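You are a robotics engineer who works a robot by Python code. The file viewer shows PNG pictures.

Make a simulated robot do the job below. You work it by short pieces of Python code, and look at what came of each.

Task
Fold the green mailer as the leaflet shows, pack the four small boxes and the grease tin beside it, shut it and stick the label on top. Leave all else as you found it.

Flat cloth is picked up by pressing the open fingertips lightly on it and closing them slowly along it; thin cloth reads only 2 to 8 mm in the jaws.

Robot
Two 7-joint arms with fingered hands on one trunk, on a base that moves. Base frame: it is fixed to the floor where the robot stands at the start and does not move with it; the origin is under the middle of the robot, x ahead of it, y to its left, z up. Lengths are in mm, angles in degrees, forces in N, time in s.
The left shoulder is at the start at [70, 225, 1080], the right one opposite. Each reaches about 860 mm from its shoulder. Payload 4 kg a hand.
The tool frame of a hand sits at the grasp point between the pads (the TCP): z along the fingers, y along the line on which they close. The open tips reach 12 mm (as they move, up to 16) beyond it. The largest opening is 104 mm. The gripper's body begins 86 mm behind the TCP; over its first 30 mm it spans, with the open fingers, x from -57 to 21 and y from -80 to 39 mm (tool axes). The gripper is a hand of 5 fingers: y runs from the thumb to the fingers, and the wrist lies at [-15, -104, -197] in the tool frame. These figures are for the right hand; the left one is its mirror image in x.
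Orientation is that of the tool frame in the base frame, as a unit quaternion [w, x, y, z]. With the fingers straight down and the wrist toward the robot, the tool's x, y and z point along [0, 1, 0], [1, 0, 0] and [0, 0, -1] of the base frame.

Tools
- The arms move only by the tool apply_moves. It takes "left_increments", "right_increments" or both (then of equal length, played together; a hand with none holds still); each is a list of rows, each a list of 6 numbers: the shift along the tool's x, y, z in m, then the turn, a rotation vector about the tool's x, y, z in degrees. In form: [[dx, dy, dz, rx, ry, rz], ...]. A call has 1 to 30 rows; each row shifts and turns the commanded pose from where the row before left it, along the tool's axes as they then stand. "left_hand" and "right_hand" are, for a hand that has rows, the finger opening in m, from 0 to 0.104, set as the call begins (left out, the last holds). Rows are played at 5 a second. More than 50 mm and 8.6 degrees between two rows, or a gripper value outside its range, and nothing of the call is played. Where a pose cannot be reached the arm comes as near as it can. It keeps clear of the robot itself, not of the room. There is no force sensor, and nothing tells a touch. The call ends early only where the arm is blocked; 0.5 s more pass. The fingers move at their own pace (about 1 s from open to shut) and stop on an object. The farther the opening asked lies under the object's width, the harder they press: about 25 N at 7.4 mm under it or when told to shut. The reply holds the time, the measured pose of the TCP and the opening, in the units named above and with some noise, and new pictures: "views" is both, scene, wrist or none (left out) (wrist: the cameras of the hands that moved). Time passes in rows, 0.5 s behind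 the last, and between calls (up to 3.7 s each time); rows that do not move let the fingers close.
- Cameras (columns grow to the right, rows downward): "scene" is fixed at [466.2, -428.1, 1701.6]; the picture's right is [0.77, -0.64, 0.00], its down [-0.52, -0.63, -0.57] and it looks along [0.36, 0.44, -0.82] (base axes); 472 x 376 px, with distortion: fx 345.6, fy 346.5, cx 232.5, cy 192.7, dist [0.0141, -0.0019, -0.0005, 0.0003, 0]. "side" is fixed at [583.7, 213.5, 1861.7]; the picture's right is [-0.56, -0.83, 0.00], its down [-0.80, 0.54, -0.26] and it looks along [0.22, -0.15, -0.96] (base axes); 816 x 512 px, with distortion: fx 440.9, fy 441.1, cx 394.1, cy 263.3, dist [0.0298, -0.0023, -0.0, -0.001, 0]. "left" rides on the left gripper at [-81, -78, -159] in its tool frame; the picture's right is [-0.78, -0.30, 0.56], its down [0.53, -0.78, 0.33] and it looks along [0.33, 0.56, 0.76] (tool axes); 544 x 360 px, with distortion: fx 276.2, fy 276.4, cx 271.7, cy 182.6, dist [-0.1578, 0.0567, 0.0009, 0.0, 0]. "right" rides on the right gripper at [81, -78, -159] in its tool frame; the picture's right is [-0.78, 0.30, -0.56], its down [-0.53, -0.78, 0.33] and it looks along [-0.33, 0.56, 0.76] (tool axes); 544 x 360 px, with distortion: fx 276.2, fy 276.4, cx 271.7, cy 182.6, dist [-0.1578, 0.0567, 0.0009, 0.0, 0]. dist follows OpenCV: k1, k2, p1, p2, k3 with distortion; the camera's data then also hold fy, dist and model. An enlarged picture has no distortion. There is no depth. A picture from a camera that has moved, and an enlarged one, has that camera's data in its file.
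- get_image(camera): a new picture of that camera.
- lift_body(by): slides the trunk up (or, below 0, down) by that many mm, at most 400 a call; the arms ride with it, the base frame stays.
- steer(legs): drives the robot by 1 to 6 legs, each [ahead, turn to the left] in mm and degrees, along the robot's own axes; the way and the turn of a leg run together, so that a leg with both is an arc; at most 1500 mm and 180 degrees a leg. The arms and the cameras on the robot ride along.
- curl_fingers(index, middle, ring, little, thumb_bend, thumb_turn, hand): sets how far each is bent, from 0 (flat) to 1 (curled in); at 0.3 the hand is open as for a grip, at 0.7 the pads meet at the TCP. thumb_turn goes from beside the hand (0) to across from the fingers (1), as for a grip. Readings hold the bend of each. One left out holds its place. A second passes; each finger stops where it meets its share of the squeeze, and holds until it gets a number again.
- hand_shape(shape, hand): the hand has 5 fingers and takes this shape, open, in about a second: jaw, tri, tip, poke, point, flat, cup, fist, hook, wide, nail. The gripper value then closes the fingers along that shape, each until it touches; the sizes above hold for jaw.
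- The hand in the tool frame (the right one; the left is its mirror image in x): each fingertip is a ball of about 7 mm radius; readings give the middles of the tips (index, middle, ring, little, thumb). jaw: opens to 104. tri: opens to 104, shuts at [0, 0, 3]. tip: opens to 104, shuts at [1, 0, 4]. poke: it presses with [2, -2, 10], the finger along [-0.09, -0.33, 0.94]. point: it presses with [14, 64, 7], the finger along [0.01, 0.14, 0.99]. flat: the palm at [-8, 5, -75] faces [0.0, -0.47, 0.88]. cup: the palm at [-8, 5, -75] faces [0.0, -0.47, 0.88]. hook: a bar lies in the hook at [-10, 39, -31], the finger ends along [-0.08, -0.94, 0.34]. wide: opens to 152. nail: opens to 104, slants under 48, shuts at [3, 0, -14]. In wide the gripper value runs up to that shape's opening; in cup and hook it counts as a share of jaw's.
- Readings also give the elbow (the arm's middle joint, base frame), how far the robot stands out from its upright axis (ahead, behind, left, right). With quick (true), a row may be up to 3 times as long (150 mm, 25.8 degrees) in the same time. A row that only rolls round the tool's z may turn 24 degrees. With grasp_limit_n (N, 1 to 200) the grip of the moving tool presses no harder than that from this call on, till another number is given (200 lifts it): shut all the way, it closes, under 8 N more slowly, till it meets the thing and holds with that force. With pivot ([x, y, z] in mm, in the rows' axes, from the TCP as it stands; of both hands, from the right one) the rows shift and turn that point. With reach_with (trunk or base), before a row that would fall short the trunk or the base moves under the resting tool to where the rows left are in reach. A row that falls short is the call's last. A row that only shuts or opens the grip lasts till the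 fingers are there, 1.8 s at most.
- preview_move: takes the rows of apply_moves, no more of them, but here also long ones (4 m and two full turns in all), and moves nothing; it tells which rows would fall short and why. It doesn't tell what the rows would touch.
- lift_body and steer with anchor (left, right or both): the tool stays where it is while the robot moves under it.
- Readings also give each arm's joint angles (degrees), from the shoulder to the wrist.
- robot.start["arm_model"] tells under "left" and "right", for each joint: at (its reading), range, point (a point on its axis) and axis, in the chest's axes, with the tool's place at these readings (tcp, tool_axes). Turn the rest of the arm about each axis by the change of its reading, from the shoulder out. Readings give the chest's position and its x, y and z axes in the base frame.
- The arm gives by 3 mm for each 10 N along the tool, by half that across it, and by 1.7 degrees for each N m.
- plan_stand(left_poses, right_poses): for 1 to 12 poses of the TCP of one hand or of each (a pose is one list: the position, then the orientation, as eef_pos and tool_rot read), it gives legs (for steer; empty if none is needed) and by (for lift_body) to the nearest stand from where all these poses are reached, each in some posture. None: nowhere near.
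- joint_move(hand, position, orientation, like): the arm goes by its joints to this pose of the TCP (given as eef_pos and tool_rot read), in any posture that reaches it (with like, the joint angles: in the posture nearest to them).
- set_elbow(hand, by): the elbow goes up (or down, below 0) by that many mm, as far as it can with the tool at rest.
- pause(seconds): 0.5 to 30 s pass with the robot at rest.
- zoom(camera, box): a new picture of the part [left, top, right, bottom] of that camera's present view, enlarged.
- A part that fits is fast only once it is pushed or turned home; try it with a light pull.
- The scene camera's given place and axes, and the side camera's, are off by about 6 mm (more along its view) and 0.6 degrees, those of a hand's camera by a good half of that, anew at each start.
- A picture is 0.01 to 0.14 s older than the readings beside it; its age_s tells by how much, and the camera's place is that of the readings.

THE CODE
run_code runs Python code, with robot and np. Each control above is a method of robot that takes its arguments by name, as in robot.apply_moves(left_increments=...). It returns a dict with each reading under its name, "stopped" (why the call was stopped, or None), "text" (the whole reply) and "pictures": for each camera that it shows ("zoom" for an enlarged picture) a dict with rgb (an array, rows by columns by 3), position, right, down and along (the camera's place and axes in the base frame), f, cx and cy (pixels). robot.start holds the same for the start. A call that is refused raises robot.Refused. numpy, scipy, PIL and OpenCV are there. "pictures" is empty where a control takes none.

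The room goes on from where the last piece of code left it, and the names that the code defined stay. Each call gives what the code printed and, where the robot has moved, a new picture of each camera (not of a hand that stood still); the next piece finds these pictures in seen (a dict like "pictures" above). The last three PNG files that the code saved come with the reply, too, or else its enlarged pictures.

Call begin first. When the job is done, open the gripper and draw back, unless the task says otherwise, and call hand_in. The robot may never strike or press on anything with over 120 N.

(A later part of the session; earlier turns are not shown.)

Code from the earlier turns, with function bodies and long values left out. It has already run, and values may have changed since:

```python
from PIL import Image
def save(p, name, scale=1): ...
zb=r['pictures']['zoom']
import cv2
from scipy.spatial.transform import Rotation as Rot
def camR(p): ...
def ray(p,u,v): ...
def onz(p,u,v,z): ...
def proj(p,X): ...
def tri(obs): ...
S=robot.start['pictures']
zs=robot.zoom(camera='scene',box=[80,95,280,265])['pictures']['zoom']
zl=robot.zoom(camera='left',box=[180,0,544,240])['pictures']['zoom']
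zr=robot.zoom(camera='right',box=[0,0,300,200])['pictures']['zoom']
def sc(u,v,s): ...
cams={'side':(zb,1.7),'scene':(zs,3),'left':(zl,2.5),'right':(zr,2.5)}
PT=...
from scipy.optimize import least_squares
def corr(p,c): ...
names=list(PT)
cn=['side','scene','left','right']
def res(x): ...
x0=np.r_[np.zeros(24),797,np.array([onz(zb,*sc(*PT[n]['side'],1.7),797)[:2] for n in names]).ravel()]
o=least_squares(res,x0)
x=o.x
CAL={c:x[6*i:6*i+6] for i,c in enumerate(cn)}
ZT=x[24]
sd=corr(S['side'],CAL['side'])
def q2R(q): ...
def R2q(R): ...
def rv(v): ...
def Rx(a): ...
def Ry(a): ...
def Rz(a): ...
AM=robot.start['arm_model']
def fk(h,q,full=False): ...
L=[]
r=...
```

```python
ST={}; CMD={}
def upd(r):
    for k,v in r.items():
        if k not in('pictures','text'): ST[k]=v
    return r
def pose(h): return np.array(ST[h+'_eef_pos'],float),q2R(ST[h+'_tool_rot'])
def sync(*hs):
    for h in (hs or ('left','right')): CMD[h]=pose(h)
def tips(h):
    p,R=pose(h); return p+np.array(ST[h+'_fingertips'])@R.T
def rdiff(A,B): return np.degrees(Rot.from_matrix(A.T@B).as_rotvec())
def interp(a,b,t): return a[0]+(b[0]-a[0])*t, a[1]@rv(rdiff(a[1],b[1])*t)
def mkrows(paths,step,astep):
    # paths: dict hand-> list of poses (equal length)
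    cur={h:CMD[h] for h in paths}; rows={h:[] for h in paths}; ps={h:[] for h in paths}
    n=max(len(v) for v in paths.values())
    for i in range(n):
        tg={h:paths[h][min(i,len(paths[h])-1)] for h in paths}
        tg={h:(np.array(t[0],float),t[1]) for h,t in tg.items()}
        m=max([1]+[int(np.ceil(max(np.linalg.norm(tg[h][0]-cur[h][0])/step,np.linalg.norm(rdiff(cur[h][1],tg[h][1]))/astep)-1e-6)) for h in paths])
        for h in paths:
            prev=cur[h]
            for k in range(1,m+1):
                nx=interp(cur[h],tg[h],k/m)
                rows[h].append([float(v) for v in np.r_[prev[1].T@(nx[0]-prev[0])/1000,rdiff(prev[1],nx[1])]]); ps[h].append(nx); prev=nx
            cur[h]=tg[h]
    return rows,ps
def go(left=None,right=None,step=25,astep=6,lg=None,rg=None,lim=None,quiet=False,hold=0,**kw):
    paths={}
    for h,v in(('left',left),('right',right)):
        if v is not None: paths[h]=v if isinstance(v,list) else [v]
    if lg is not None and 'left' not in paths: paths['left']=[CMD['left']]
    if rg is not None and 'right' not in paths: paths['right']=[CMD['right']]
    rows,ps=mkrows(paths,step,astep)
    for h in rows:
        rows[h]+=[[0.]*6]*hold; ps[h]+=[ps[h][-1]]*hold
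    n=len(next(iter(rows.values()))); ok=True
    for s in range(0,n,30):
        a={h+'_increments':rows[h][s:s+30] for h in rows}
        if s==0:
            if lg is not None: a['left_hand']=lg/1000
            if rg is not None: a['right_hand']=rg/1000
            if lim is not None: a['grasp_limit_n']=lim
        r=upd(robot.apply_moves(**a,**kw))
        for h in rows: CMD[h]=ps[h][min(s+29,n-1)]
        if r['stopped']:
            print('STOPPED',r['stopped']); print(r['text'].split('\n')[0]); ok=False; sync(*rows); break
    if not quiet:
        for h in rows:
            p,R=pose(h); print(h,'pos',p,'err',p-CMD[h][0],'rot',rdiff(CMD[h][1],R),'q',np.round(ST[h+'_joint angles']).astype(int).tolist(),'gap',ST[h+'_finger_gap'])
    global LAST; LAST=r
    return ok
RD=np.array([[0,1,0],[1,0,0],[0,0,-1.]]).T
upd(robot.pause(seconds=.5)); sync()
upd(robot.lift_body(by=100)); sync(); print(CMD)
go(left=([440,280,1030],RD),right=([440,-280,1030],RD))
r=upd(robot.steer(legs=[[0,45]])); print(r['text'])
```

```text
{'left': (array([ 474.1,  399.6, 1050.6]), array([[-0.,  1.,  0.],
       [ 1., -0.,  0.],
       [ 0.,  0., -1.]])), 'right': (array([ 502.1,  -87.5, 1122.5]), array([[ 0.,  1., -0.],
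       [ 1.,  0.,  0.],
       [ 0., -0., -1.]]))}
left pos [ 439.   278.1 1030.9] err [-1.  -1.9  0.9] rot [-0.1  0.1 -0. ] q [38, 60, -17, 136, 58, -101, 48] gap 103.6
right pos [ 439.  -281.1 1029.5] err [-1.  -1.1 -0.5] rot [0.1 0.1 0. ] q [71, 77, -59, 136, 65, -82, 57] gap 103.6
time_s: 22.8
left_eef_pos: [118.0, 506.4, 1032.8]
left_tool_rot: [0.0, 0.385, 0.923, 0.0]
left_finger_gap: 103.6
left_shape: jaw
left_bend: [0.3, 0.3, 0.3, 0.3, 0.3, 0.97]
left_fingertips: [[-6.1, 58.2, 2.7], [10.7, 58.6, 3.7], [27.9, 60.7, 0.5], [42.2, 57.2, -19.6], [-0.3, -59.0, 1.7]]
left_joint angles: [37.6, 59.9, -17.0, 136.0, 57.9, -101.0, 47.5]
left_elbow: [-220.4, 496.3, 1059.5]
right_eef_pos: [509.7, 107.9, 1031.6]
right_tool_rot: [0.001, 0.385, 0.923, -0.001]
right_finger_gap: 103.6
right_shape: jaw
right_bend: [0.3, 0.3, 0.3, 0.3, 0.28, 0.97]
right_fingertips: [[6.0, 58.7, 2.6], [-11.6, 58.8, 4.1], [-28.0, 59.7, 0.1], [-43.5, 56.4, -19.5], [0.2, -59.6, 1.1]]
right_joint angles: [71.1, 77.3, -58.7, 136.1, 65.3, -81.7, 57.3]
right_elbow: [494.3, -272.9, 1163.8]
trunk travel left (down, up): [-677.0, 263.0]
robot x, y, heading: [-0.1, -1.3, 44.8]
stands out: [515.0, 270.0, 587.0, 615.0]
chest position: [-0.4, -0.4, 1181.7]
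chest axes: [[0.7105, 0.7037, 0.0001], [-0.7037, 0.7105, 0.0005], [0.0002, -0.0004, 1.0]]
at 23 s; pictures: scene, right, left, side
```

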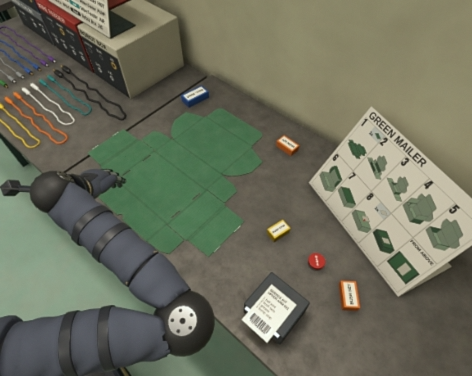

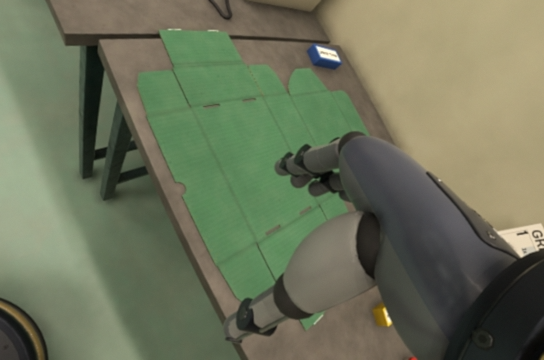

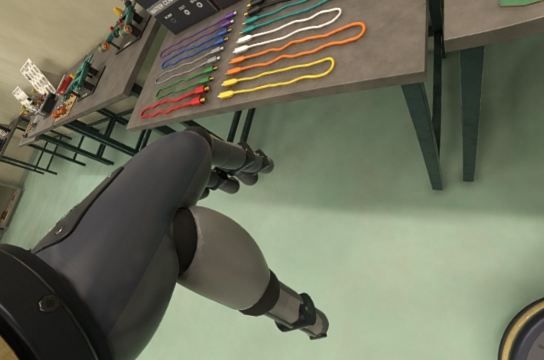

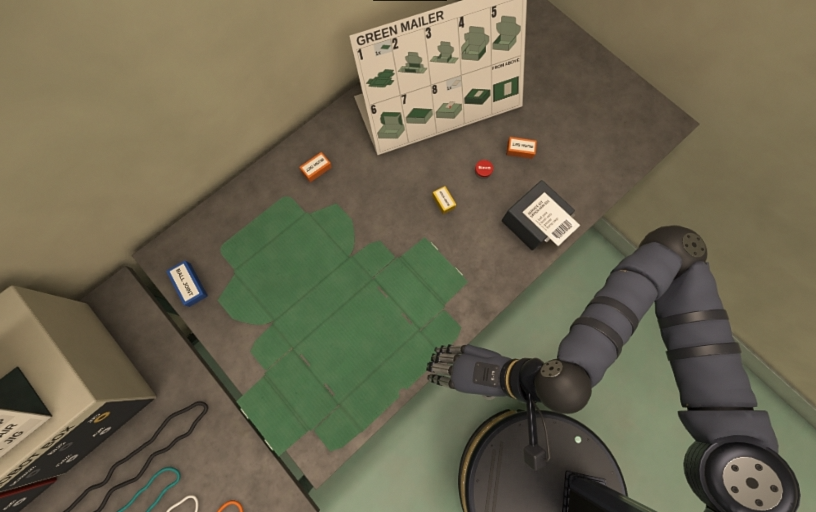

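```python
r=upd(robot.steer(legs=[[205,0],[0,-36.5]])); sync(); print(r['text'])
```

```text
time_s: 26.5
left_eef_pos: [544.1, 480.0, 1031.8]
left_tool_rot: [0.0, 0.659, 0.752, 0.0]
left_finger_gap: 103.6
left_shape: jaw
left_bend: [0.3, 0.3, 0.3, 0.3, 0.3, 0.97]
left_fingertips: [[-6.1, 58.2, 2.7], [10.7, 58.6, 3.7], [27.9, 60.7, 0.5], [42.2, 57.2, -19.6], [-0.3, -59.0, 1.7]]
left_joint angles: [37.5, 60.0, -16.9, 136.0, 57.9, -101.0, 47.5]
left_elbow: [265.8, 672.8, 1058.6]
right_eef_pos: [616.9, -75.6, 1029.4]
right_tool_rot: [0.0, 0.658, 0.753, 0.0]
right_finger_gap: 103.6
right_shape: jaw
right_bend: [0.3, 0.3, 0.3, 0.3, 0.28, 0.97]
right_fingertips: [[6.0, 58.7, 2.6], [-11.6, 58.8, 4.1], [-28.0, 59.7, 0.1], [-43.5, 56.4, -19.5], [0.2, -59.6, 1.1]]
right_joint angles: [71.0, 77.3, -58.7, 136.1, 65.2, -81.6, 57.4]
right_elbow: [372.8, -373.5, 1162.1]
trunk travel left (down, up): [-677.0, 263.0]
robot x, y, heading: [142.0, 143.6, 7.8]
stands out: [515.0, 270.0, 588.0, 615.0]
chest position: [145.2, 144.3, 1181.7]
chest axes: [[0.9911, 0.133, 0.0], [-0.133, 0.9911, 0.0002], [0.0, -0.0002, 1.0]]
at 26 s; pictures: scene, right, left, side
```

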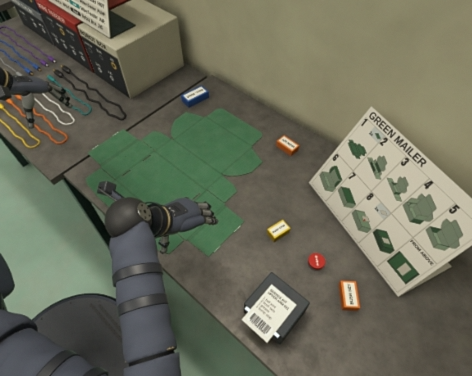

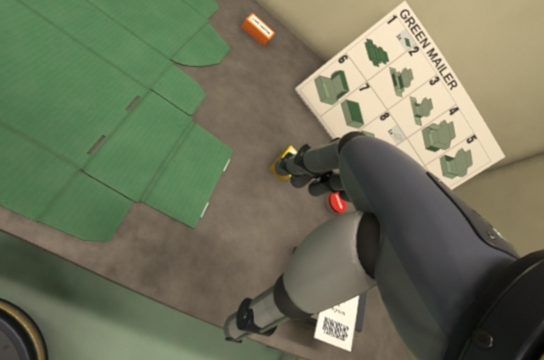

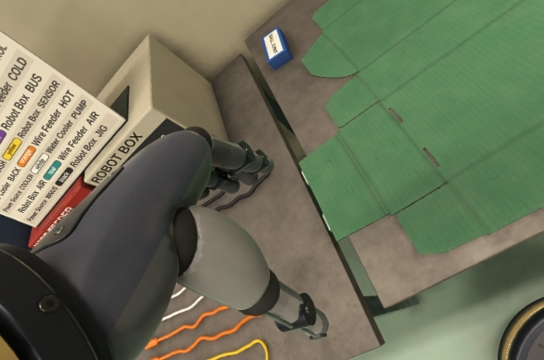

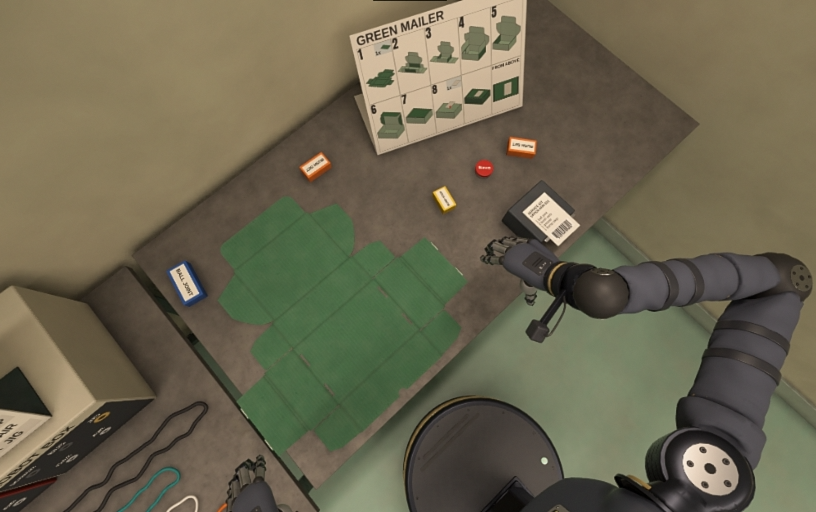

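```python
WO=np.array([702.,231.,0]); WA=8.4; WR=Rz(WA)
def W(x,y,z): return WO+WR@np.array([x,y,z],float)
def toW(P): return (np.array(P,float)-WO)@WR
def D(yaw=0,pitch=0,roll=0):
    # fingers down; yaw about vertical; pitch>0 tilts tool z toward its forward (y); roll about forward axis
    return WR@Rz(yaw)@Ry(-pitch)@Rx(roll)@RD
def img(c): return robot.get_image(camera=c)['pictures'][c]
views=[]
views.append(('side',robot.zoom(camera='side',box=[190,180,490,470])['pictures']['zoom']))
for (pl,yl,pr,yr) in [((-60,230,1000),-15,(-60,-230,1000),15),((-20,150,930),-35,(-20,-150,930),35),((40,140,960),0,(40,-140,960),0),((-100,170,900),-10,(-100,-170,900),10),((20,210,900),-50,(20,-210,900),50)]:
    go(left=(W(*pl),D(yl)),right=(W(*pr),D(yr)),hold=2)
    for h in('left','right'): views.append((h,img(h)))
```

```text
left pos [ 607.   447.3 1002.2] err [-2.  -2.5  2.2] rot [-0.2  0.2 -0.1] q [42, 51, -26, 124, 54, -92, 32] gap 103.6
right pos [ 677.6   -4.5 1001.1] err [1.4 0.8 1.1] rot [ 0.1 -0.2  0.1] q [69, 62, -62, 123, 62, -76, 43] gap 103.6
left pos [657.9 375.7 930.7] err [-2.4 -0.8  0.7] rot [ 0.2 -0.1 -0.1] q [42, 40, -36, 111, 53, -81, 12] gap 103.6
right pos [706.5  78.9 931.8] err [ 2.4 -0.8  1.8] rot [-0.1  0.2  0.2] q [66, 49, -69, 109, 62, -63, 24] gap 103.6
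left pos [720.7 374.9 960.1] err [-0.4 -0.4  0.1] rot [ 0.1 -0.1  0.1] q [51, 27, -40, 103, 30, -96, 42] gap 103.6
right pos [763.4  97.7 959.9] err [ 1.4 -0.6 -0.1] rot [-0.1 -0.2 -0. ] q [70, 35, -68, 101, 44, -83, 58] gap 103.6
left pos [580.4 384.9 900. ] err [2.2 0.3 0. ] rot [-0.1  0.1  0.2] q [28, 44, -37, 130, 32, -89, 44] gap 103.6
right pos [626.2  48.2 900.6] err [-1.7 -0.   0.6] rot [-0.  -0.3  0.1] q [58, 54, -72, 130, 38, -77, 64] gap 103.6
left pos [687.4 439.4 899.8] err [-3.7 -2.3 -0.2] rot [ 0.1  0.  -0. ] q [44, 44, -37, 94, 70, -72, -20] gap 103.6
right pos [752.   24.9 900.6] err [-0.5 -1.3  0.6] rot [-0.   0.3  0.1] q [66, 51, -70, 92, 84, -55, -15] gap 103.6
at 37 s; pictures: scene, right, left, side, 039_zoom.png
```

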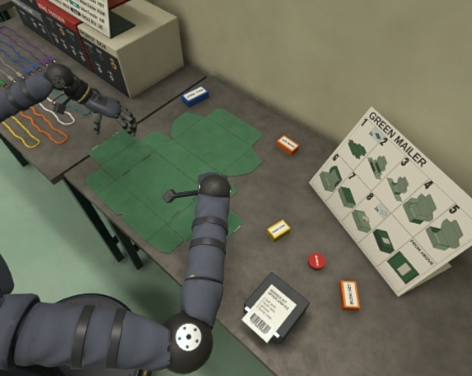

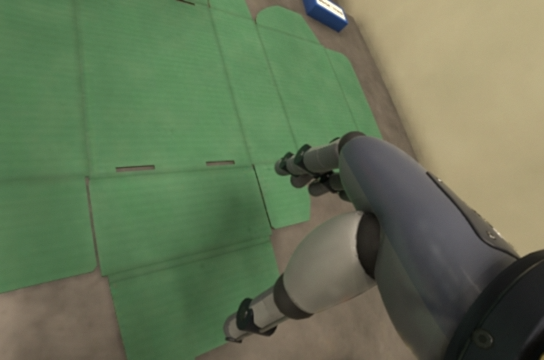

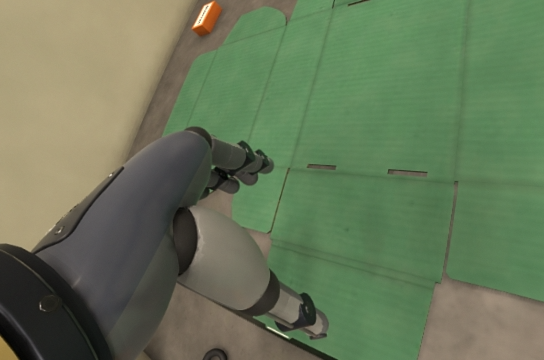

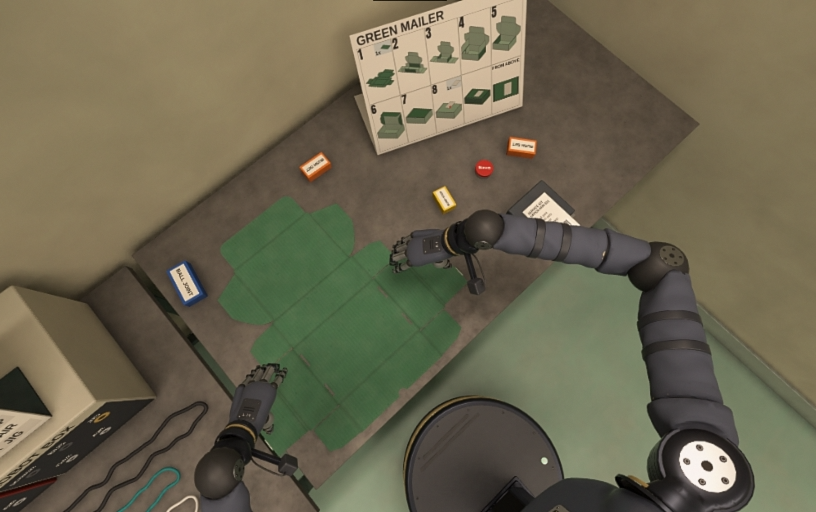

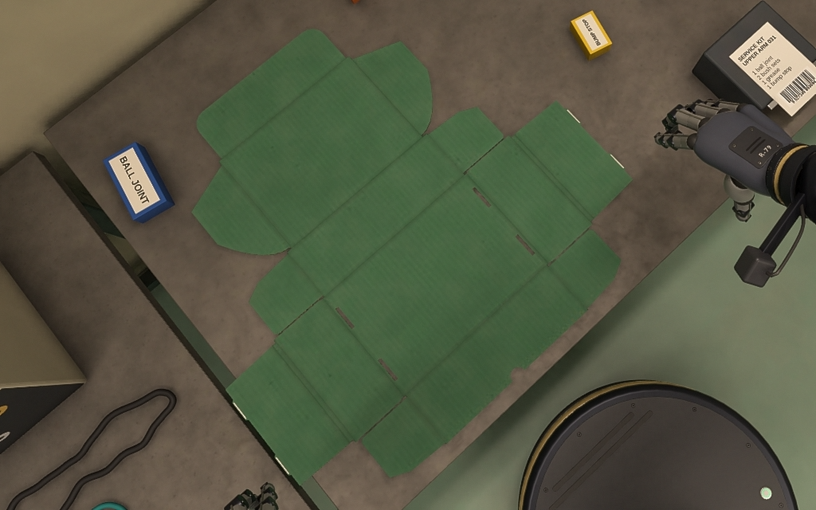

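```python
def ortho(p,z,xr=(-220,420),yr=(-340,340),s=2.0):
    # top view in W frame: image up = +X, left = +Y
    xs=np.arange(xr[1],xr[0],-1/s); ys=np.arange(yr[1],yr[0],-1/s)
    X,Y=np.meshgrid(xs,ys,indexing='ij'); P=WO+np.stack([X,Y,np.full_like(X,z)],-1).reshape(-1,3)@WR.T
    c=(P-np.array(p['position']))@camR(p); x=c[:,0]/c[:,2]; y=c[:,1]/c[:,2]; bad=(c[:,2]<=1)|(x*x+y*y>2.5)
    if 'dist' in p:
        k1,k2,p1,p2,k3=p['dist']; r2=x*x+y*y; f=1+k1*r2+k2*r2*r2
        x,y=x*f+2*p1*x*y+p2*(r2+2*x*x), y*f+p1*(r2+2*y*y)+2*p2*x*y
    u=p['f']*x+p['cx']; v=p.get('fy',p['f'])*y+p['cy']; u[bad]=-10
    return cv2.remap(np.asarray(p['rgb']),u.reshape(X.shape).astype('f4'),v.reshape(X.shape).astype('f4'),cv2.INTER_CUBIC)
def green(im):
    im=im.astype('f4'); return (im[...,1]-im[...,0])/(im[...,1]+im[...,0]+1)
allv=[('side',zb),('scene',zs),('left',zl),('right',zr),('left',S['left']),('right',S['right'])]+views[1:]
def match_all(z):
    ref=green(ortho(corr(zb,CAL['side']),z)); 
    pts=cv2.goodFeaturesToTrack(cv2.GaussianBlur(ref,(0,0),2),60,0.02,30,blockSize=13)[:,0].astype(int)
    obs=[];P=[]
    G=[green(ortho(corr(p,CAL[c]),z)) for c,p in allv]
    for (u,v) in pts:
        w=26;m=22
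        if min(u,v)<60 or v>ref.shape[0]-60 or u>ref.shape[1]-60: continue
        T=ref[v-w:v+w+1,u-w:u+w+1]
        if T.max()<0.2: continue
        P.append(W(420-v/2,340-u/2,z)[:2])
        for i,(c,p) in enumerate(allv):
            M=cv2.matchTemplate(G[i][v-w-m:v+w+m+1,u-w-m:u+w+m+1],T,cv2.TM_CCOEFF_NORMED)
            _,mx,_,(a,b)=cv2.minMaxLoc(M)
            if mx>0.8 and 0<a<2*m and 0<b<2*m:
                da=.5*(M[b,a-1]-M[b,a+1])/(M[b,a-1]-2*M[b,a]+M[b,a+1]); db=.5*(M[b-1,a]-M[b+1,a])/(M[b-1,a]-2*M[b,a]+M[b+1,a])
                X=W(420-(v+b+db-m)/2,340-(u+a+da-m)/2,z)
                uv=proj(corr(p,CAL[c]),X)[0]
                if 8<uv[0]<p['rgb'].shape[1]-8 and 8<uv[1]<p['rgb'].shape[0]-8: obs.append((len(P)-1,i,uv))
    return np.array(P),obs
for it in range(2):
    P0,obs=match_all(ZT); print(len(P0),len(obs),np.bincount([o[1] for o in obs]))
    nv=len(allv)
    def res2(x):
        C={c:x[6*i:6*i+6] for i,c in enumerate(cn)}; z=x[24]; V=x[25:25+6*nv].reshape(nv,6); P=x[25+6*nv:].reshape(-1,2); r=[]
        for i,(c,p) in enumerate(allv):
            oo=[o for o in obs if o[1]==i]
            if oo: r+=list(((proj(corr(p,C[c]+V[i]),np.c_[P[[o[0] for o in oo]],np.full(len(oo),z)])-np.array([o[2] for o in oo]))/0.4).ravel())
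            r+=list(V[i]/(np.array([.7,.7,.7,.12,.12,.12])*(1 if c in('left','right') else .01)))
        for c in cn:
            s=1 if c in('side','scene') else .6
            r+=list(C[c]/(s*np.array([4,4,7,.4,.4,.4])))
        return np.array(r)
    o=least_squares(res2,np.r_[np.concatenate([CAL[c] for c in cn]),ZT,np.zeros(6*nv),P0.ravel()],loss='soft_l1',max_nfev=25); x=o.x
    CAL={c:x[6*i:6*i+6] for i,c in enumerate(cn)}; ZT=x[24]
    print(np.sqrt(np.mean(o.fun**2)),np.median(abs(o.fun)),'z',ZT,np.sqrt(np.linalg.pinv(o.jac.T@o.jac)[24,24]))
for c in cn: print(c,np.round(CAL[c],2).tolist())
print(np.round(x[25:25+6*nv].reshape(nv,6),2).tolist())
Image.fromarray(ortho(corr(zb,CAL['side']),ZT)).save('a.png')
```

```text
7 27 [7 5 2 0 3 0 5 0 0 1 2 0 2]
1.2001831151081337 0.14052918155143856 z 808.5950206187257 4.40967137680002
9 42 [9 6 3 1 3 1 6 1 2 2 2 1 2 1 0 2]
1.3694516387947282 0.2884868755577986 z 807.9871045506192 3.6652075459009366
side [0.41, 2.49, 5.67, -0.24, -0.0, -0.14]
scene [1.94, -3.87, -5.46, 0.41, -0.01, 0.29]
left [0.05, 1.19, 5.43, 0.21, -0.44, -0.23]
right [2.99, -2.09, 4.09, -0.05, 0.15, 0.01]
[[0.0, 0.0, 0.0, -0.0, -0.0, -0.0], [0.0, -0.0, -0.0, 0.0, -0.0, 0.0], [0.88, 0.44, -0.55, 0.07, 0.03, -0.05], [-0.06, 0.0, -0.03, 0.0, -0.02, -0.01], [-0.17, -0.37, 0.05, 0.06, 0.0, 0.06], [-0.03, 0.04, 0.01, -0.01, -0.0, -0.01], [-0.72, -0.72, 2.7, 0.06, -0.12, 0.11], [-0.09, 0.45, 0.02, -0.1, -0.02, -0.03], [0.12, 0.57, -0.2, -0.19, -0.0, -0.9], [0.2, 0.04, 0.02, -0.01, 0.05, 0.03], [0.09, 0.11, 0.06, -0.03, 0.03, 0.0], [0.09, -0.23, 0.06, 0.04, 0.02, 0.01], [-0.09, 0.0, -0.06, 0.0, -0.03, -0.01], [1.07, 0.08, 0.05, -0.02, 0.22, 0.02], [0.0, 0.0, 0.0, -0.0, 0.0, -0.0], [-0.82, -0.61, -0.06, 0.08, -0.2, -0.02]]
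at 37 s; pictures: a.png
```

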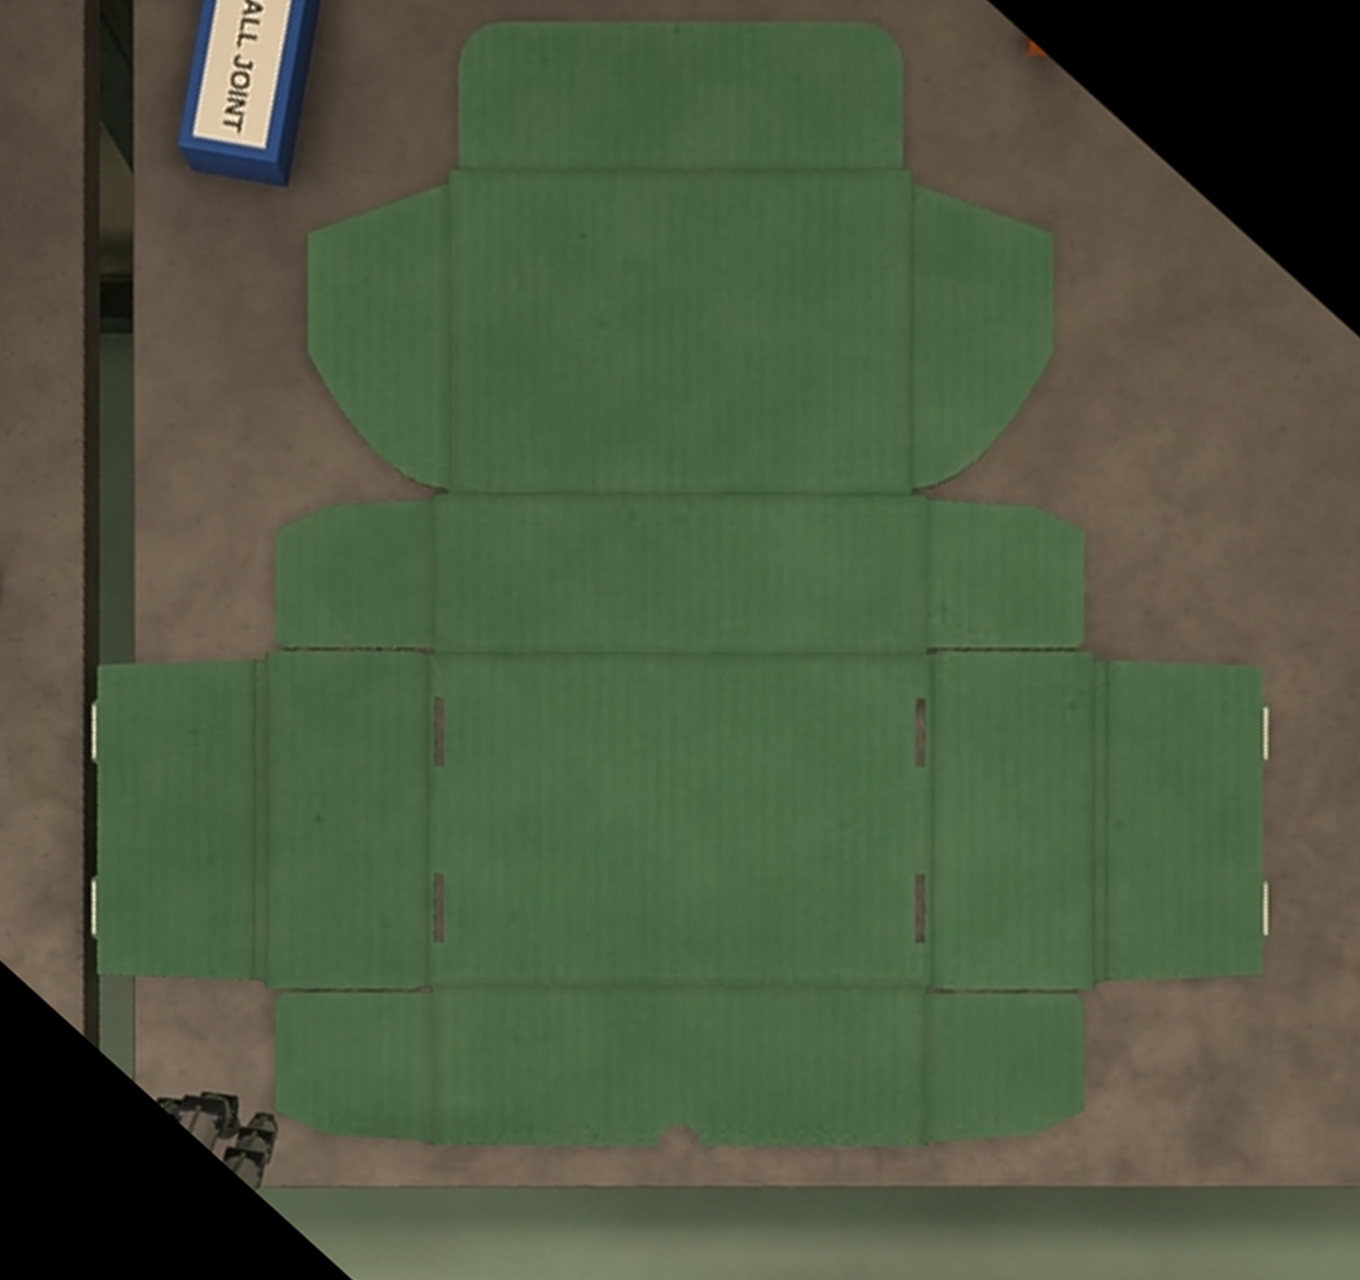

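```python
PIX=[(309,234),(1052,234),(450,185),(913,185),(457,168),(904,168),(470,35),(892,35),(440,492),(922,492),(277,528),(1084,530),(277,648),(1084,648),(431,650),(930,650),(439,700),(439,765),(439,876),(439,940),(920,700),(920,765),(920,876),(920,940),(429,989),(932,990),(272,990),(1088,990),(277,1108),(1083,1108),(680,1130),(1262,667),(1262,974),(98,666),(98,974),(309,352),(1052,352)]
WP=[(420-v/2,340-u/2) for u,v in PIX]
def match_all(z,m):
    ref=green(ortho(corr(zb,CAL['side']),z)); obs=[];P=[]
    G=[green(ortho(corr(p,CAL[c]),z)) for c,p in allv]
    for (u,v) in PIX:
        w=22
        if v<w+m+1: continue
        T=ref[v-w:v+w+1,u-w:u+w+1]
        P.append(W(420-v/2,340-u/2,z)[:2])
        for i,(c,p) in enumerate(allv):
            M=cv2.matchTemplate(G[i][v-w-m:v+w+m+1,u-w-m:u+w+m+1],T,cv2.TM_CCOEFF_NORMED)
            _,mx,_,(a,b)=cv2.minMaxLoc(M)
            if mx>0.72 and 0<a<2*m and 0<b<2*m:
                da=.5*(M[b,a-1]-M[b,a+1])/(M[b,a-1]-2*M[b,a]+M[b,a+1]); db=.5*(M[b-1,a]-M[b+1,a])/(M[b-1,a]-2*M[b,a]+M[b+1,a])
                X=W(420-(v+b+db-m)/2,340-(u+a+da-m)/2,z)
                uv=proj(corr(p,CAL[c]),X)[0]
                if 8<uv[0]<p['rgb'].shape[1]-8 and 8<uv[1]<p['rgb'].shape[0]-8: obs.append((len(P)-1,i,uv))
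    return np.array(P),obs
for it,m in enumerate([28,14,10]):
    P0,obs=match_all(ZT,m); print(len(P0),len(obs),np.bincount([o[1] for o in obs]))
    o=least_squares(res2,np.r_[np.concatenate([CAL[c] for c in cn]),ZT,np.zeros(6*nv),P0.ravel()],loss='cauchy',f_scale=2,max_nfev=25); x=o.x
    CAL={c:x[6*i:6*i+6] for i,c in enumerate(cn)}; ZT=x[24]
    print(np.sqrt(np.mean(o.fun**2)),np.median(abs(o.fun)),'z',ZT,np.sqrt(np.linalg.pinv(o.jac.T@o.jac)[24,24]))
for c in cn: print(c,np.round(CAL[c],2).tolist())
print(np.round(x[25:25+6*nv].reshape(nv,6),2).tolist())
PP=x[25+6*nv:].reshape(-1,2); print(np.round([toW([*p,0])[:2] for p in PP],1).tolist())
```

```text
35 289 [35 32 16 13 16 13 19 20 18 21 13 13 16 14 16 14]
1.8385050246536105 0.317692622734145 z 802.2861898180798 3.025429483520262
35 289 [35 33 15 13 17 13 19 20 18 20 13 13 15 14 16 15]
1.415928722525475 0.3236084717864429 z 800.8264793665705 3.110984653516263
37 295 [37 35 16 13 16 13 20 21 19 18 14 14 15 15 14 15]
1.3017282728937312 0.32253329390595553 z 801.2955794389278 3.0912038521729674
side [0.51, 4.31, -2.51, -0.19, -0.08, -0.11]
scene [0.18, 0.15, -11.36, 0.5, 0.13, 0.31]
left [-4.21, 0.89, 9.84, -0.19, -0.11, -0.03]
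right [-0.2, -1.46, 7.01, -0.11, 0.12, 0.02]
[[0.0, 0.0, -0.0, -0.0, -0.0, -0.0], [0.0, 0.0, -0.0, 0.0, 0.0, 0.0], [-0.1, -0.84, 0.5, 0.06, -0.0, 0.01], [-0.15, -0.01, 0.47, -0.01, -0.04, -0.08], [-0.0, -0.88, 0.21, 0.05, -0.01, -0.03], [-0.0, 0.12, 0.29, 0.0, -0.01, -0.06], [0.01, 0.84, -0.14, -0.02, -0.15, 0.07], [-0.06, 0.79, -0.16, -0.06, -0.03, -0.08], [0.82, 0.27, 0.29, -0.02, 0.0, -0.02], [0.35, -0.35, -1.04, -0.02, 0.08, 0.11], [-0.23, -0.04, 0.1, 0.0, 0.06, 0.04], [0.0, -0.81, 0.69, 0.02, -0.02, 0.08], [-0.35, -0.12, -0.62, -0.09, 0.03, -0.07], [0.68, 0.5, 0.27, -0.07, 0.09, -0.02], [-0.15, 2.42, -0.26, -0.02, 0.0, -0.01], [-1.23, -0.35, -0.74, 0.14, -0.02, 0.06]]
[[303.2, 185.3], [303.1, -186.2], [327.2, 114.7], [327.1, -116.4], [336.0, 111.5], [335.7, -112.2], [402.2, 104.8], [402.2, -106.2], [173.9, 120.7], [174.1, -122.2], [156.3, 201.7], [155.2, -201.9], [96.0, 201.6], [95.9, -202.2], [94.9, 124.5], [94.3, -124.1], [69.5, 120.6], [37.7, 120.6], [-18.6, 120.6], [-50.1, 120.6], [69.4, -119.9], [37.5, -119.9], [-18.4, -119.9], [-50.2, -119.8], [-74.8, 125.6], [-75.3, -126.3], [-75.5, 204.4], [-75.6, -204.2], [-134.1, 201.7], [-134.4, -201.1], [-145.3, 0.5], [86.6, -290.8], [-67.5, -290.9], [87.6, 291.5], [-67.3, 290.2], [244.3, 185.6], [243.8, -185.9]]
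at 37 s; pictures: none, as the robot has not moved
```

```python
upd(robot.hand_shape(shape='nail',hand='right')); upd(robot.hand_shape(shape='poke',hand='left'))
go(right=(W(-20,-60,860),D(0)),left=(W(-60,230,900),D(-30)),rg=30,hold=4)
print(ST['right_fingertips'],ST['right_bend']); print(ST['left_fingertips'],ST['left_bend'])
def cp(p,c): return corr(p,CAL[c])
def look(c,P,half,name=None,scale=1):
    p=img(c); uv=proj(cp(p,c),P)[0]; d=np.linalg.norm(np.array(P)-p['position']); hp=half*p['f']/d
    H,Wd=p['rgb'].shape[:2]; hx=min(hp*Wd/H,Wd/2); hp=min(hp,H/2)
    u=min(max(uv[0],hx),Wd-hx); v=min(max(uv[1],hp),H-hp)
    z=robot.zoom(camera=c,box=[int(u-hx),int(v-hp),int(u+hx),int(v+hp)])['pictures']['zoom']; z=cp(z,c)
    if name: save(z,name,scale)
    return z
p=pose('right')[0]
look('right',p,35,'a.png',2); look('left',p,60,'b.png',2); look('scene',p+[0,0,30],90,'c.png',2)
```

```text
left pos [607.9 448.2 900.3] err [-1.1 -1.6  0.3] rot [-0.1  0.3  0.2] q [29, 56, -31, 118, 56, -69, 13] gap 0.0
right pos [690.5 168.7 862.5] err [-0.5 -0.   2.5] rot [ 0.2  0.  -0. ] q [60, 27, -76, 105, 29, -85, 73] gap 30.0
[[2.4, 22.0, -13.5], [-9.1, -4.1, -47.0], [-24.4, -7.2, -55.8], [-37.0, -7.6, -61.8], [2.2, -22.9, -14.5]] [0.7, 0.93, 0.95, 0.96, 0.5, 1.0]
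[[-1.4, -1.4, 2.5], [8.6, -3.5, -47.0], [24.0, -7.2, -55.8], [37.8, -9.0, -61.7], [-5.9, -2.6, -40.7]] [0.71, 0.93, 0.95, 0.96, 1.0, 1.0]
at 42 s; pictures: scene, right, left, side, a.png, b.png, c.png
```

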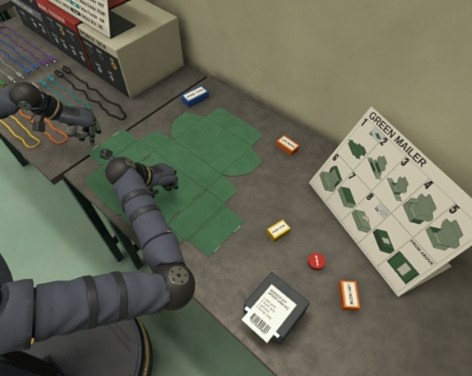

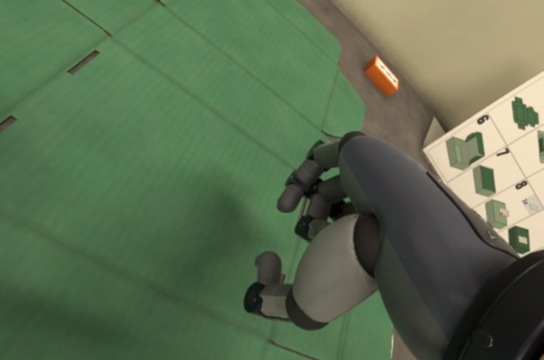

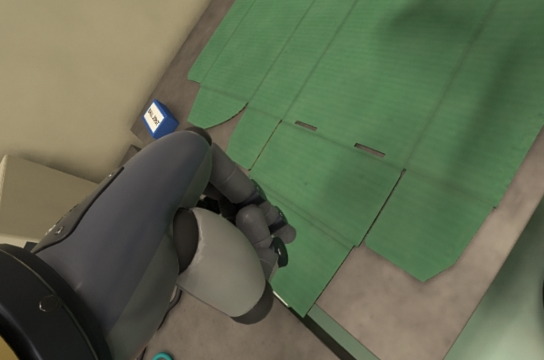

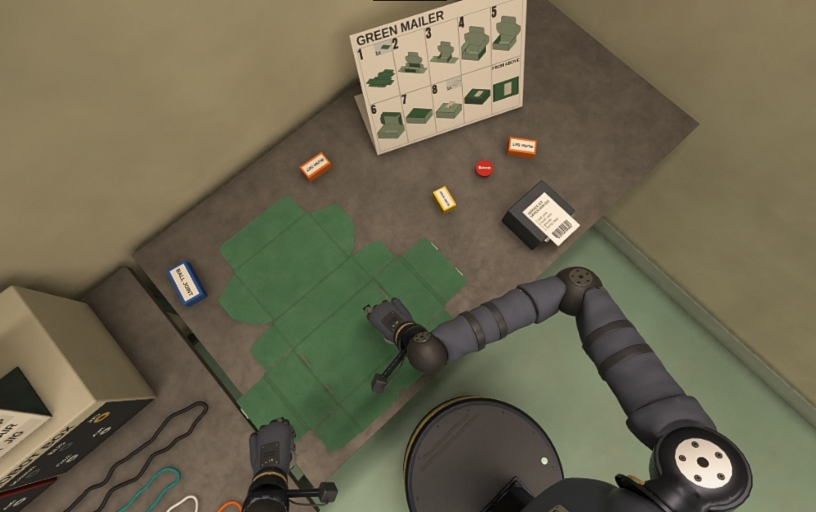

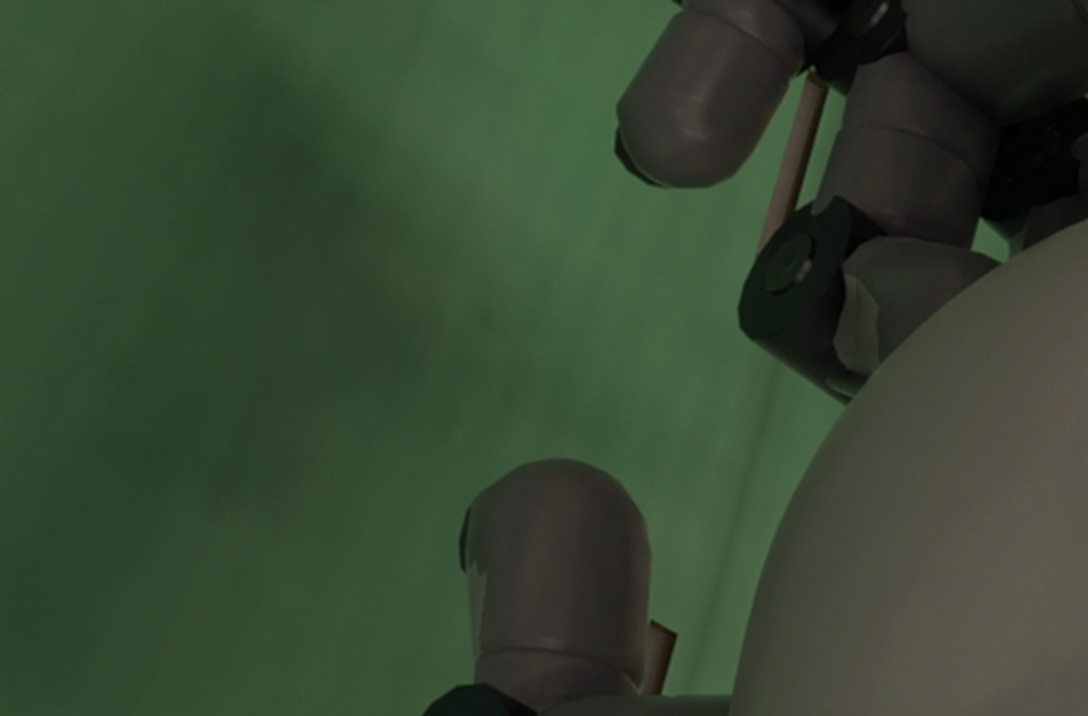

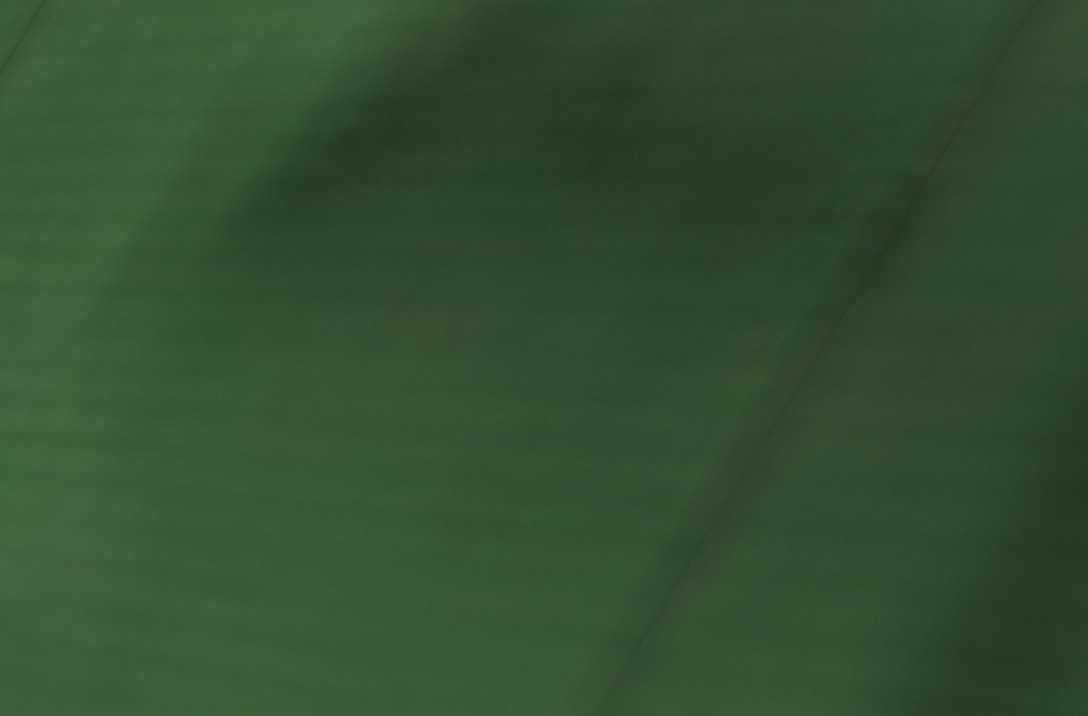

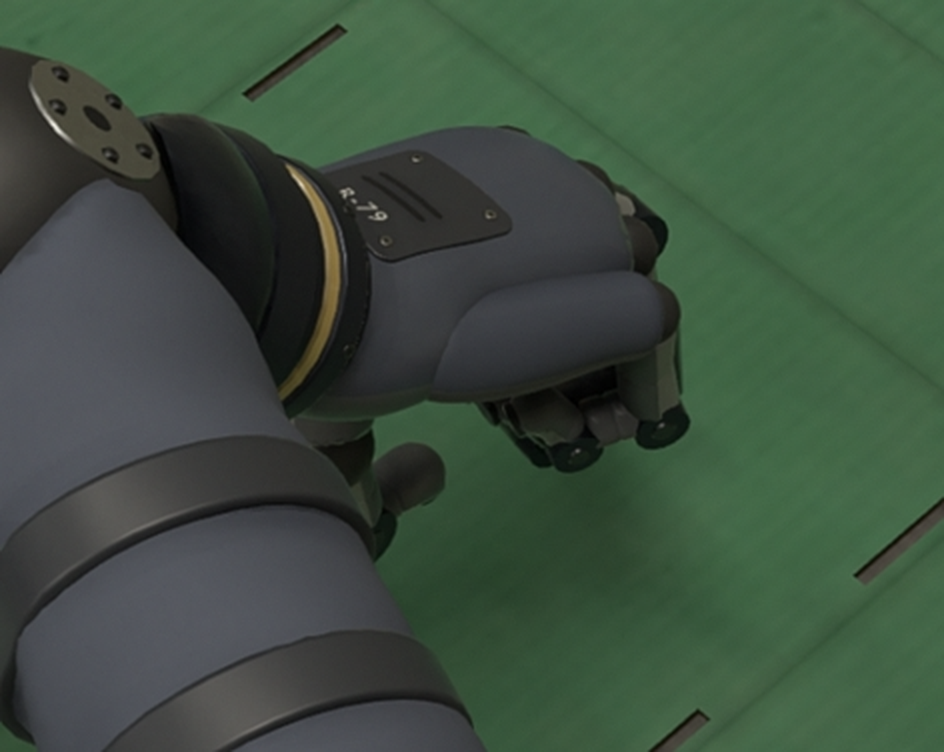

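```python
go(right=(W(-40,-200,900),D(20)),left=(W(0,50,830),D(-30)),hold=3)
def probe(h,d,n,thr=1.5,verbose=True,idx=0):
    d=np.array(d,float); u=d/np.linalg.norm(d)
    e0=(tips(h)[idx]-CMD[h][0])@u
    for i in range(n):
        go(**{h:(CMD[h][0]+d,CMD[h][1])},quiet=True,hold=1)
        e=e0-(tips(h)[idx]-CMD[h][0])@u
        if verbose: print(i,'cmd',toW(CMD[h][0]),'tcp',toW(pose(h)[0]),'tip',toW(tips(h)[idx]),'lag %.1f'%e,ST[h+'_fingertips'][idx])
        if e>thr: return True
    return False
probe('left',[0,0,-2],18,thr=3)
```

```text
left pos [694.4 278.9 828.7] err [-0.3 -1.6 -1.3] rot [-0.1  0.3  0.2] q [40, 24, -49, 99, 32, -72, 21] gap 0.0
right pos [692.7  26.8 900.8] err [ 1.1 -0.5  0.8] rot [-0.1  0.1  0.2] q [63, 57, -73, 116, 51, -62, 42] gap 30.0
0 cmd [  0.  50. 828.] tcp [ -0.1  50.  827.3] tip [ -2.   49.6 824.8] lag 0.6 [-1.4, -1.4, 2.5]
1 cmd [  0.  50. 826.] tcp [ -0.2  48.7 824.8] tip [ -2.1  48.2 822.3] lag 0.1 [-1.4, -1.4, 2.5]
2 cmd [  0.  50. 824.] tcp [ -1.7  50.4 821.8] tip [ -3.6  49.9 819.3] lag -0.9 [-1.4, -1.4, 2.5]
3 cmd [  0.  50. 822.] tcp [  0.1  50.  819.6] tip [ -1.8  49.5 817.1] lag -1.1 [-1.4, -1.4, 2.5]
4 cmd [  0.  50. 820.] tcp [ -0.7  49.4 819.8] tip [ -2.6  48.9 817.3] lag 1.1 [-1.4, -1.4, 2.5]
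5 cmd [  0.  50. 818.] tcp [ -0.6  48.8 817.8] tip [ -2.5  48.3 815.3] lag 1.1 [-1.4, -1.4, 2.5]
6 cmd [  0.  50. 816.] tcp [ -0.7  49.1 814.9] tip [ -2.6  48.6 812.4] lag 0.2 [-1.4, -1.4, 2.5]
7 cmd [  0.  50. 814.] tcp [ -0.2  48.8 813.7] tip [ -3.   47.  810.5] lag 0.3 [-3.0, -1.5, 3.2]
8 cmd [  0.  50. 812.] tcp [ -0.3  48.7 813.9] tip [ -1.1  47.4 810.9] lag 2.7 [-1.5, -0.1, 3.0]
9 cmd [  0.  50. 810.] tcp [ -0.5  48.7 813.7] tip [ -1.3  47.4 810.7] lag 4.5 [-1.5, -0.1, 3.0]
at 50 s; pictures: scene, right, left, side
```

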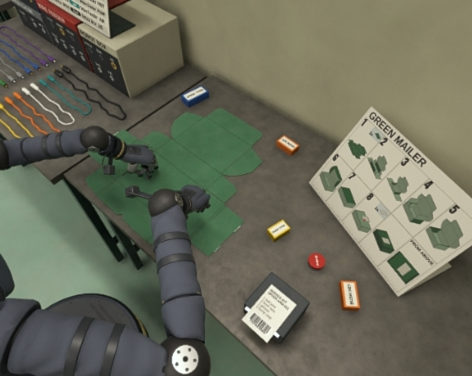

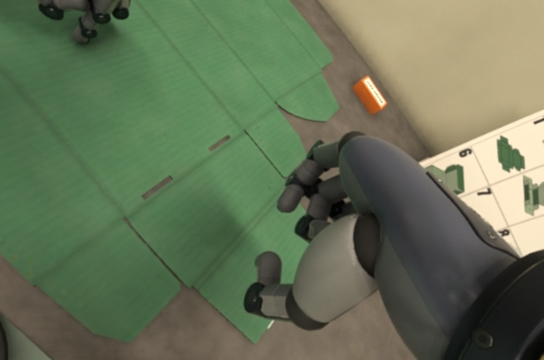

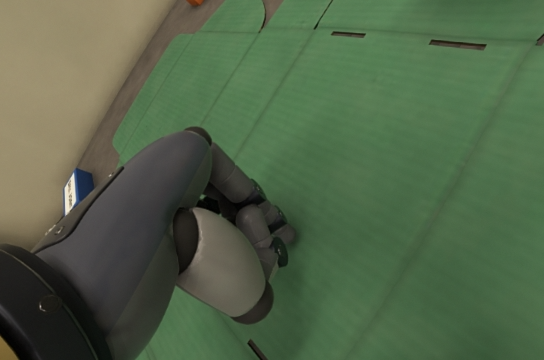

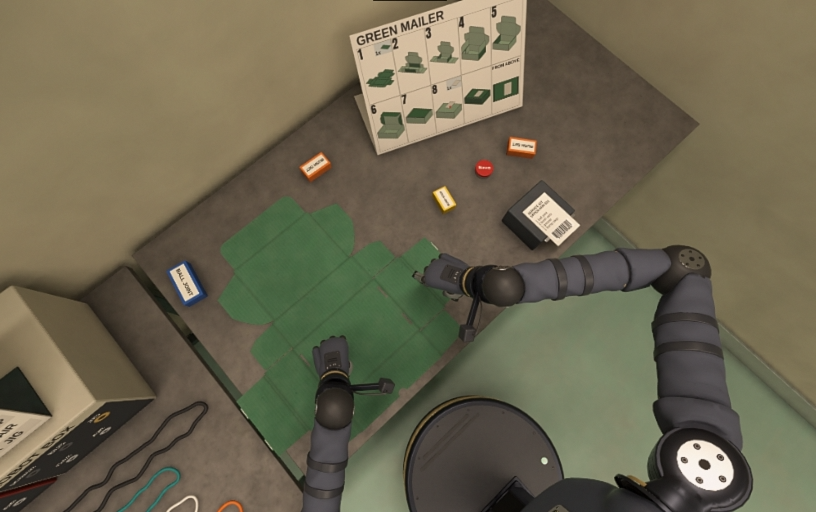

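```python
go(left=(W(0,50,860),D(-30)),quiet=True); go(left=(W(-40,220,900),D(-30)),quiet=True)
def res3(x): return np.r_[res2(x),(x[24]-803.2)/0.2]
o=least_squares(res3,x,loss='linear',max_nfev=3)
o=least_squares(res3,np.r_[x[:24],803.2,x[25:]],loss='cauchy',f_scale=3,max_nfev=25); x=o.x
CAL={c:x[6*i:6*i+6].copy() for i,c in enumerate(cn)}; ZB=x[24]; print(ZB)
for c in cn: print(c,np.round(CAL[c],2).tolist())
PP=x[25+6*nv:].reshape(-1,2); print(np.round([toW([*p,0])[:2] for p in PP],1).tolist())
go(right=(W(-40,-100,1000),D(0,0,80)),hold=2)
print(pose('right')[1])
zz=look('side',pose('right')[0]+pose('right')[1]@[0,-10,-60],110,'a.png',1.6)
zz2=look('side',pose('right')[0]+pose('right')[1]@[0,0,-20],45,'b.png',1.6)
print(proj(zz2,tips('right'))*1.6)
```

```text
803.1930363860308
side [1.24, 4.4, -3.49, -0.18, -0.1, -0.12]
scene [-0.2, -0.3, -12.06, 0.52, 0.12, 0.32]
left [-4.72, 0.5, 8.16, -0.2, -0.12, -0.02]
right [0.41, -1.91, 5.37, -0.12, 0.13, 0.01]
[[302.3, 185.1], [302.2, -186.1], [326.3, 114.6], [326.2, -116.3], [335.1, 111.3], [334.8, -112.2], [401.3, 104.6], [401.2, -106.1], [173.2, 120.6], [173.4, -122.2], [155.5, 201.4], [154.5, -201.8], [95.4, 201.4], [95.2, -202.1], [94.3, 124.3], [93.7, -124.1], [68.8, 120.5], [37.1, 120.3], [-19.3, 120.4], [-50.7, 120.4], [68.8, -119.8], [36.9, -119.9], [-19.0, -119.8], [-50.7, -119.8], [-75.4, 125.4], [-75.9, -126.2], [-76.1, 204.2], [-76.1, -204.1], [-134.6, 201.4], [-134.8, -201.0], [-145.8, 0.4], [86.0, -290.7], [-68.0, -290.8], [86.8, 291.3], [-67.7, 289.8], [243.6, 185.4], [243.0, -185.8]]
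right pos [ 678.2  125.7 1000. ] err [ 1.2 -0.5  0. ] rot [-0.1 -0.   0.3] q [36, 57, -52, 112, 109, -11, 36] gap 30.0
[[-0.   1.  -0.1]
 [ 0.2  0.1  1. ]
 [ 1.  -0.  -0.2]]
[[478.2 305.7]
 [866.  279. ]
 [950.4 255.6]
 [997.  235.5]
 [759.5 598.5]]
at 57 s; pictures: scene, right, left, side, a.png, b.png
```

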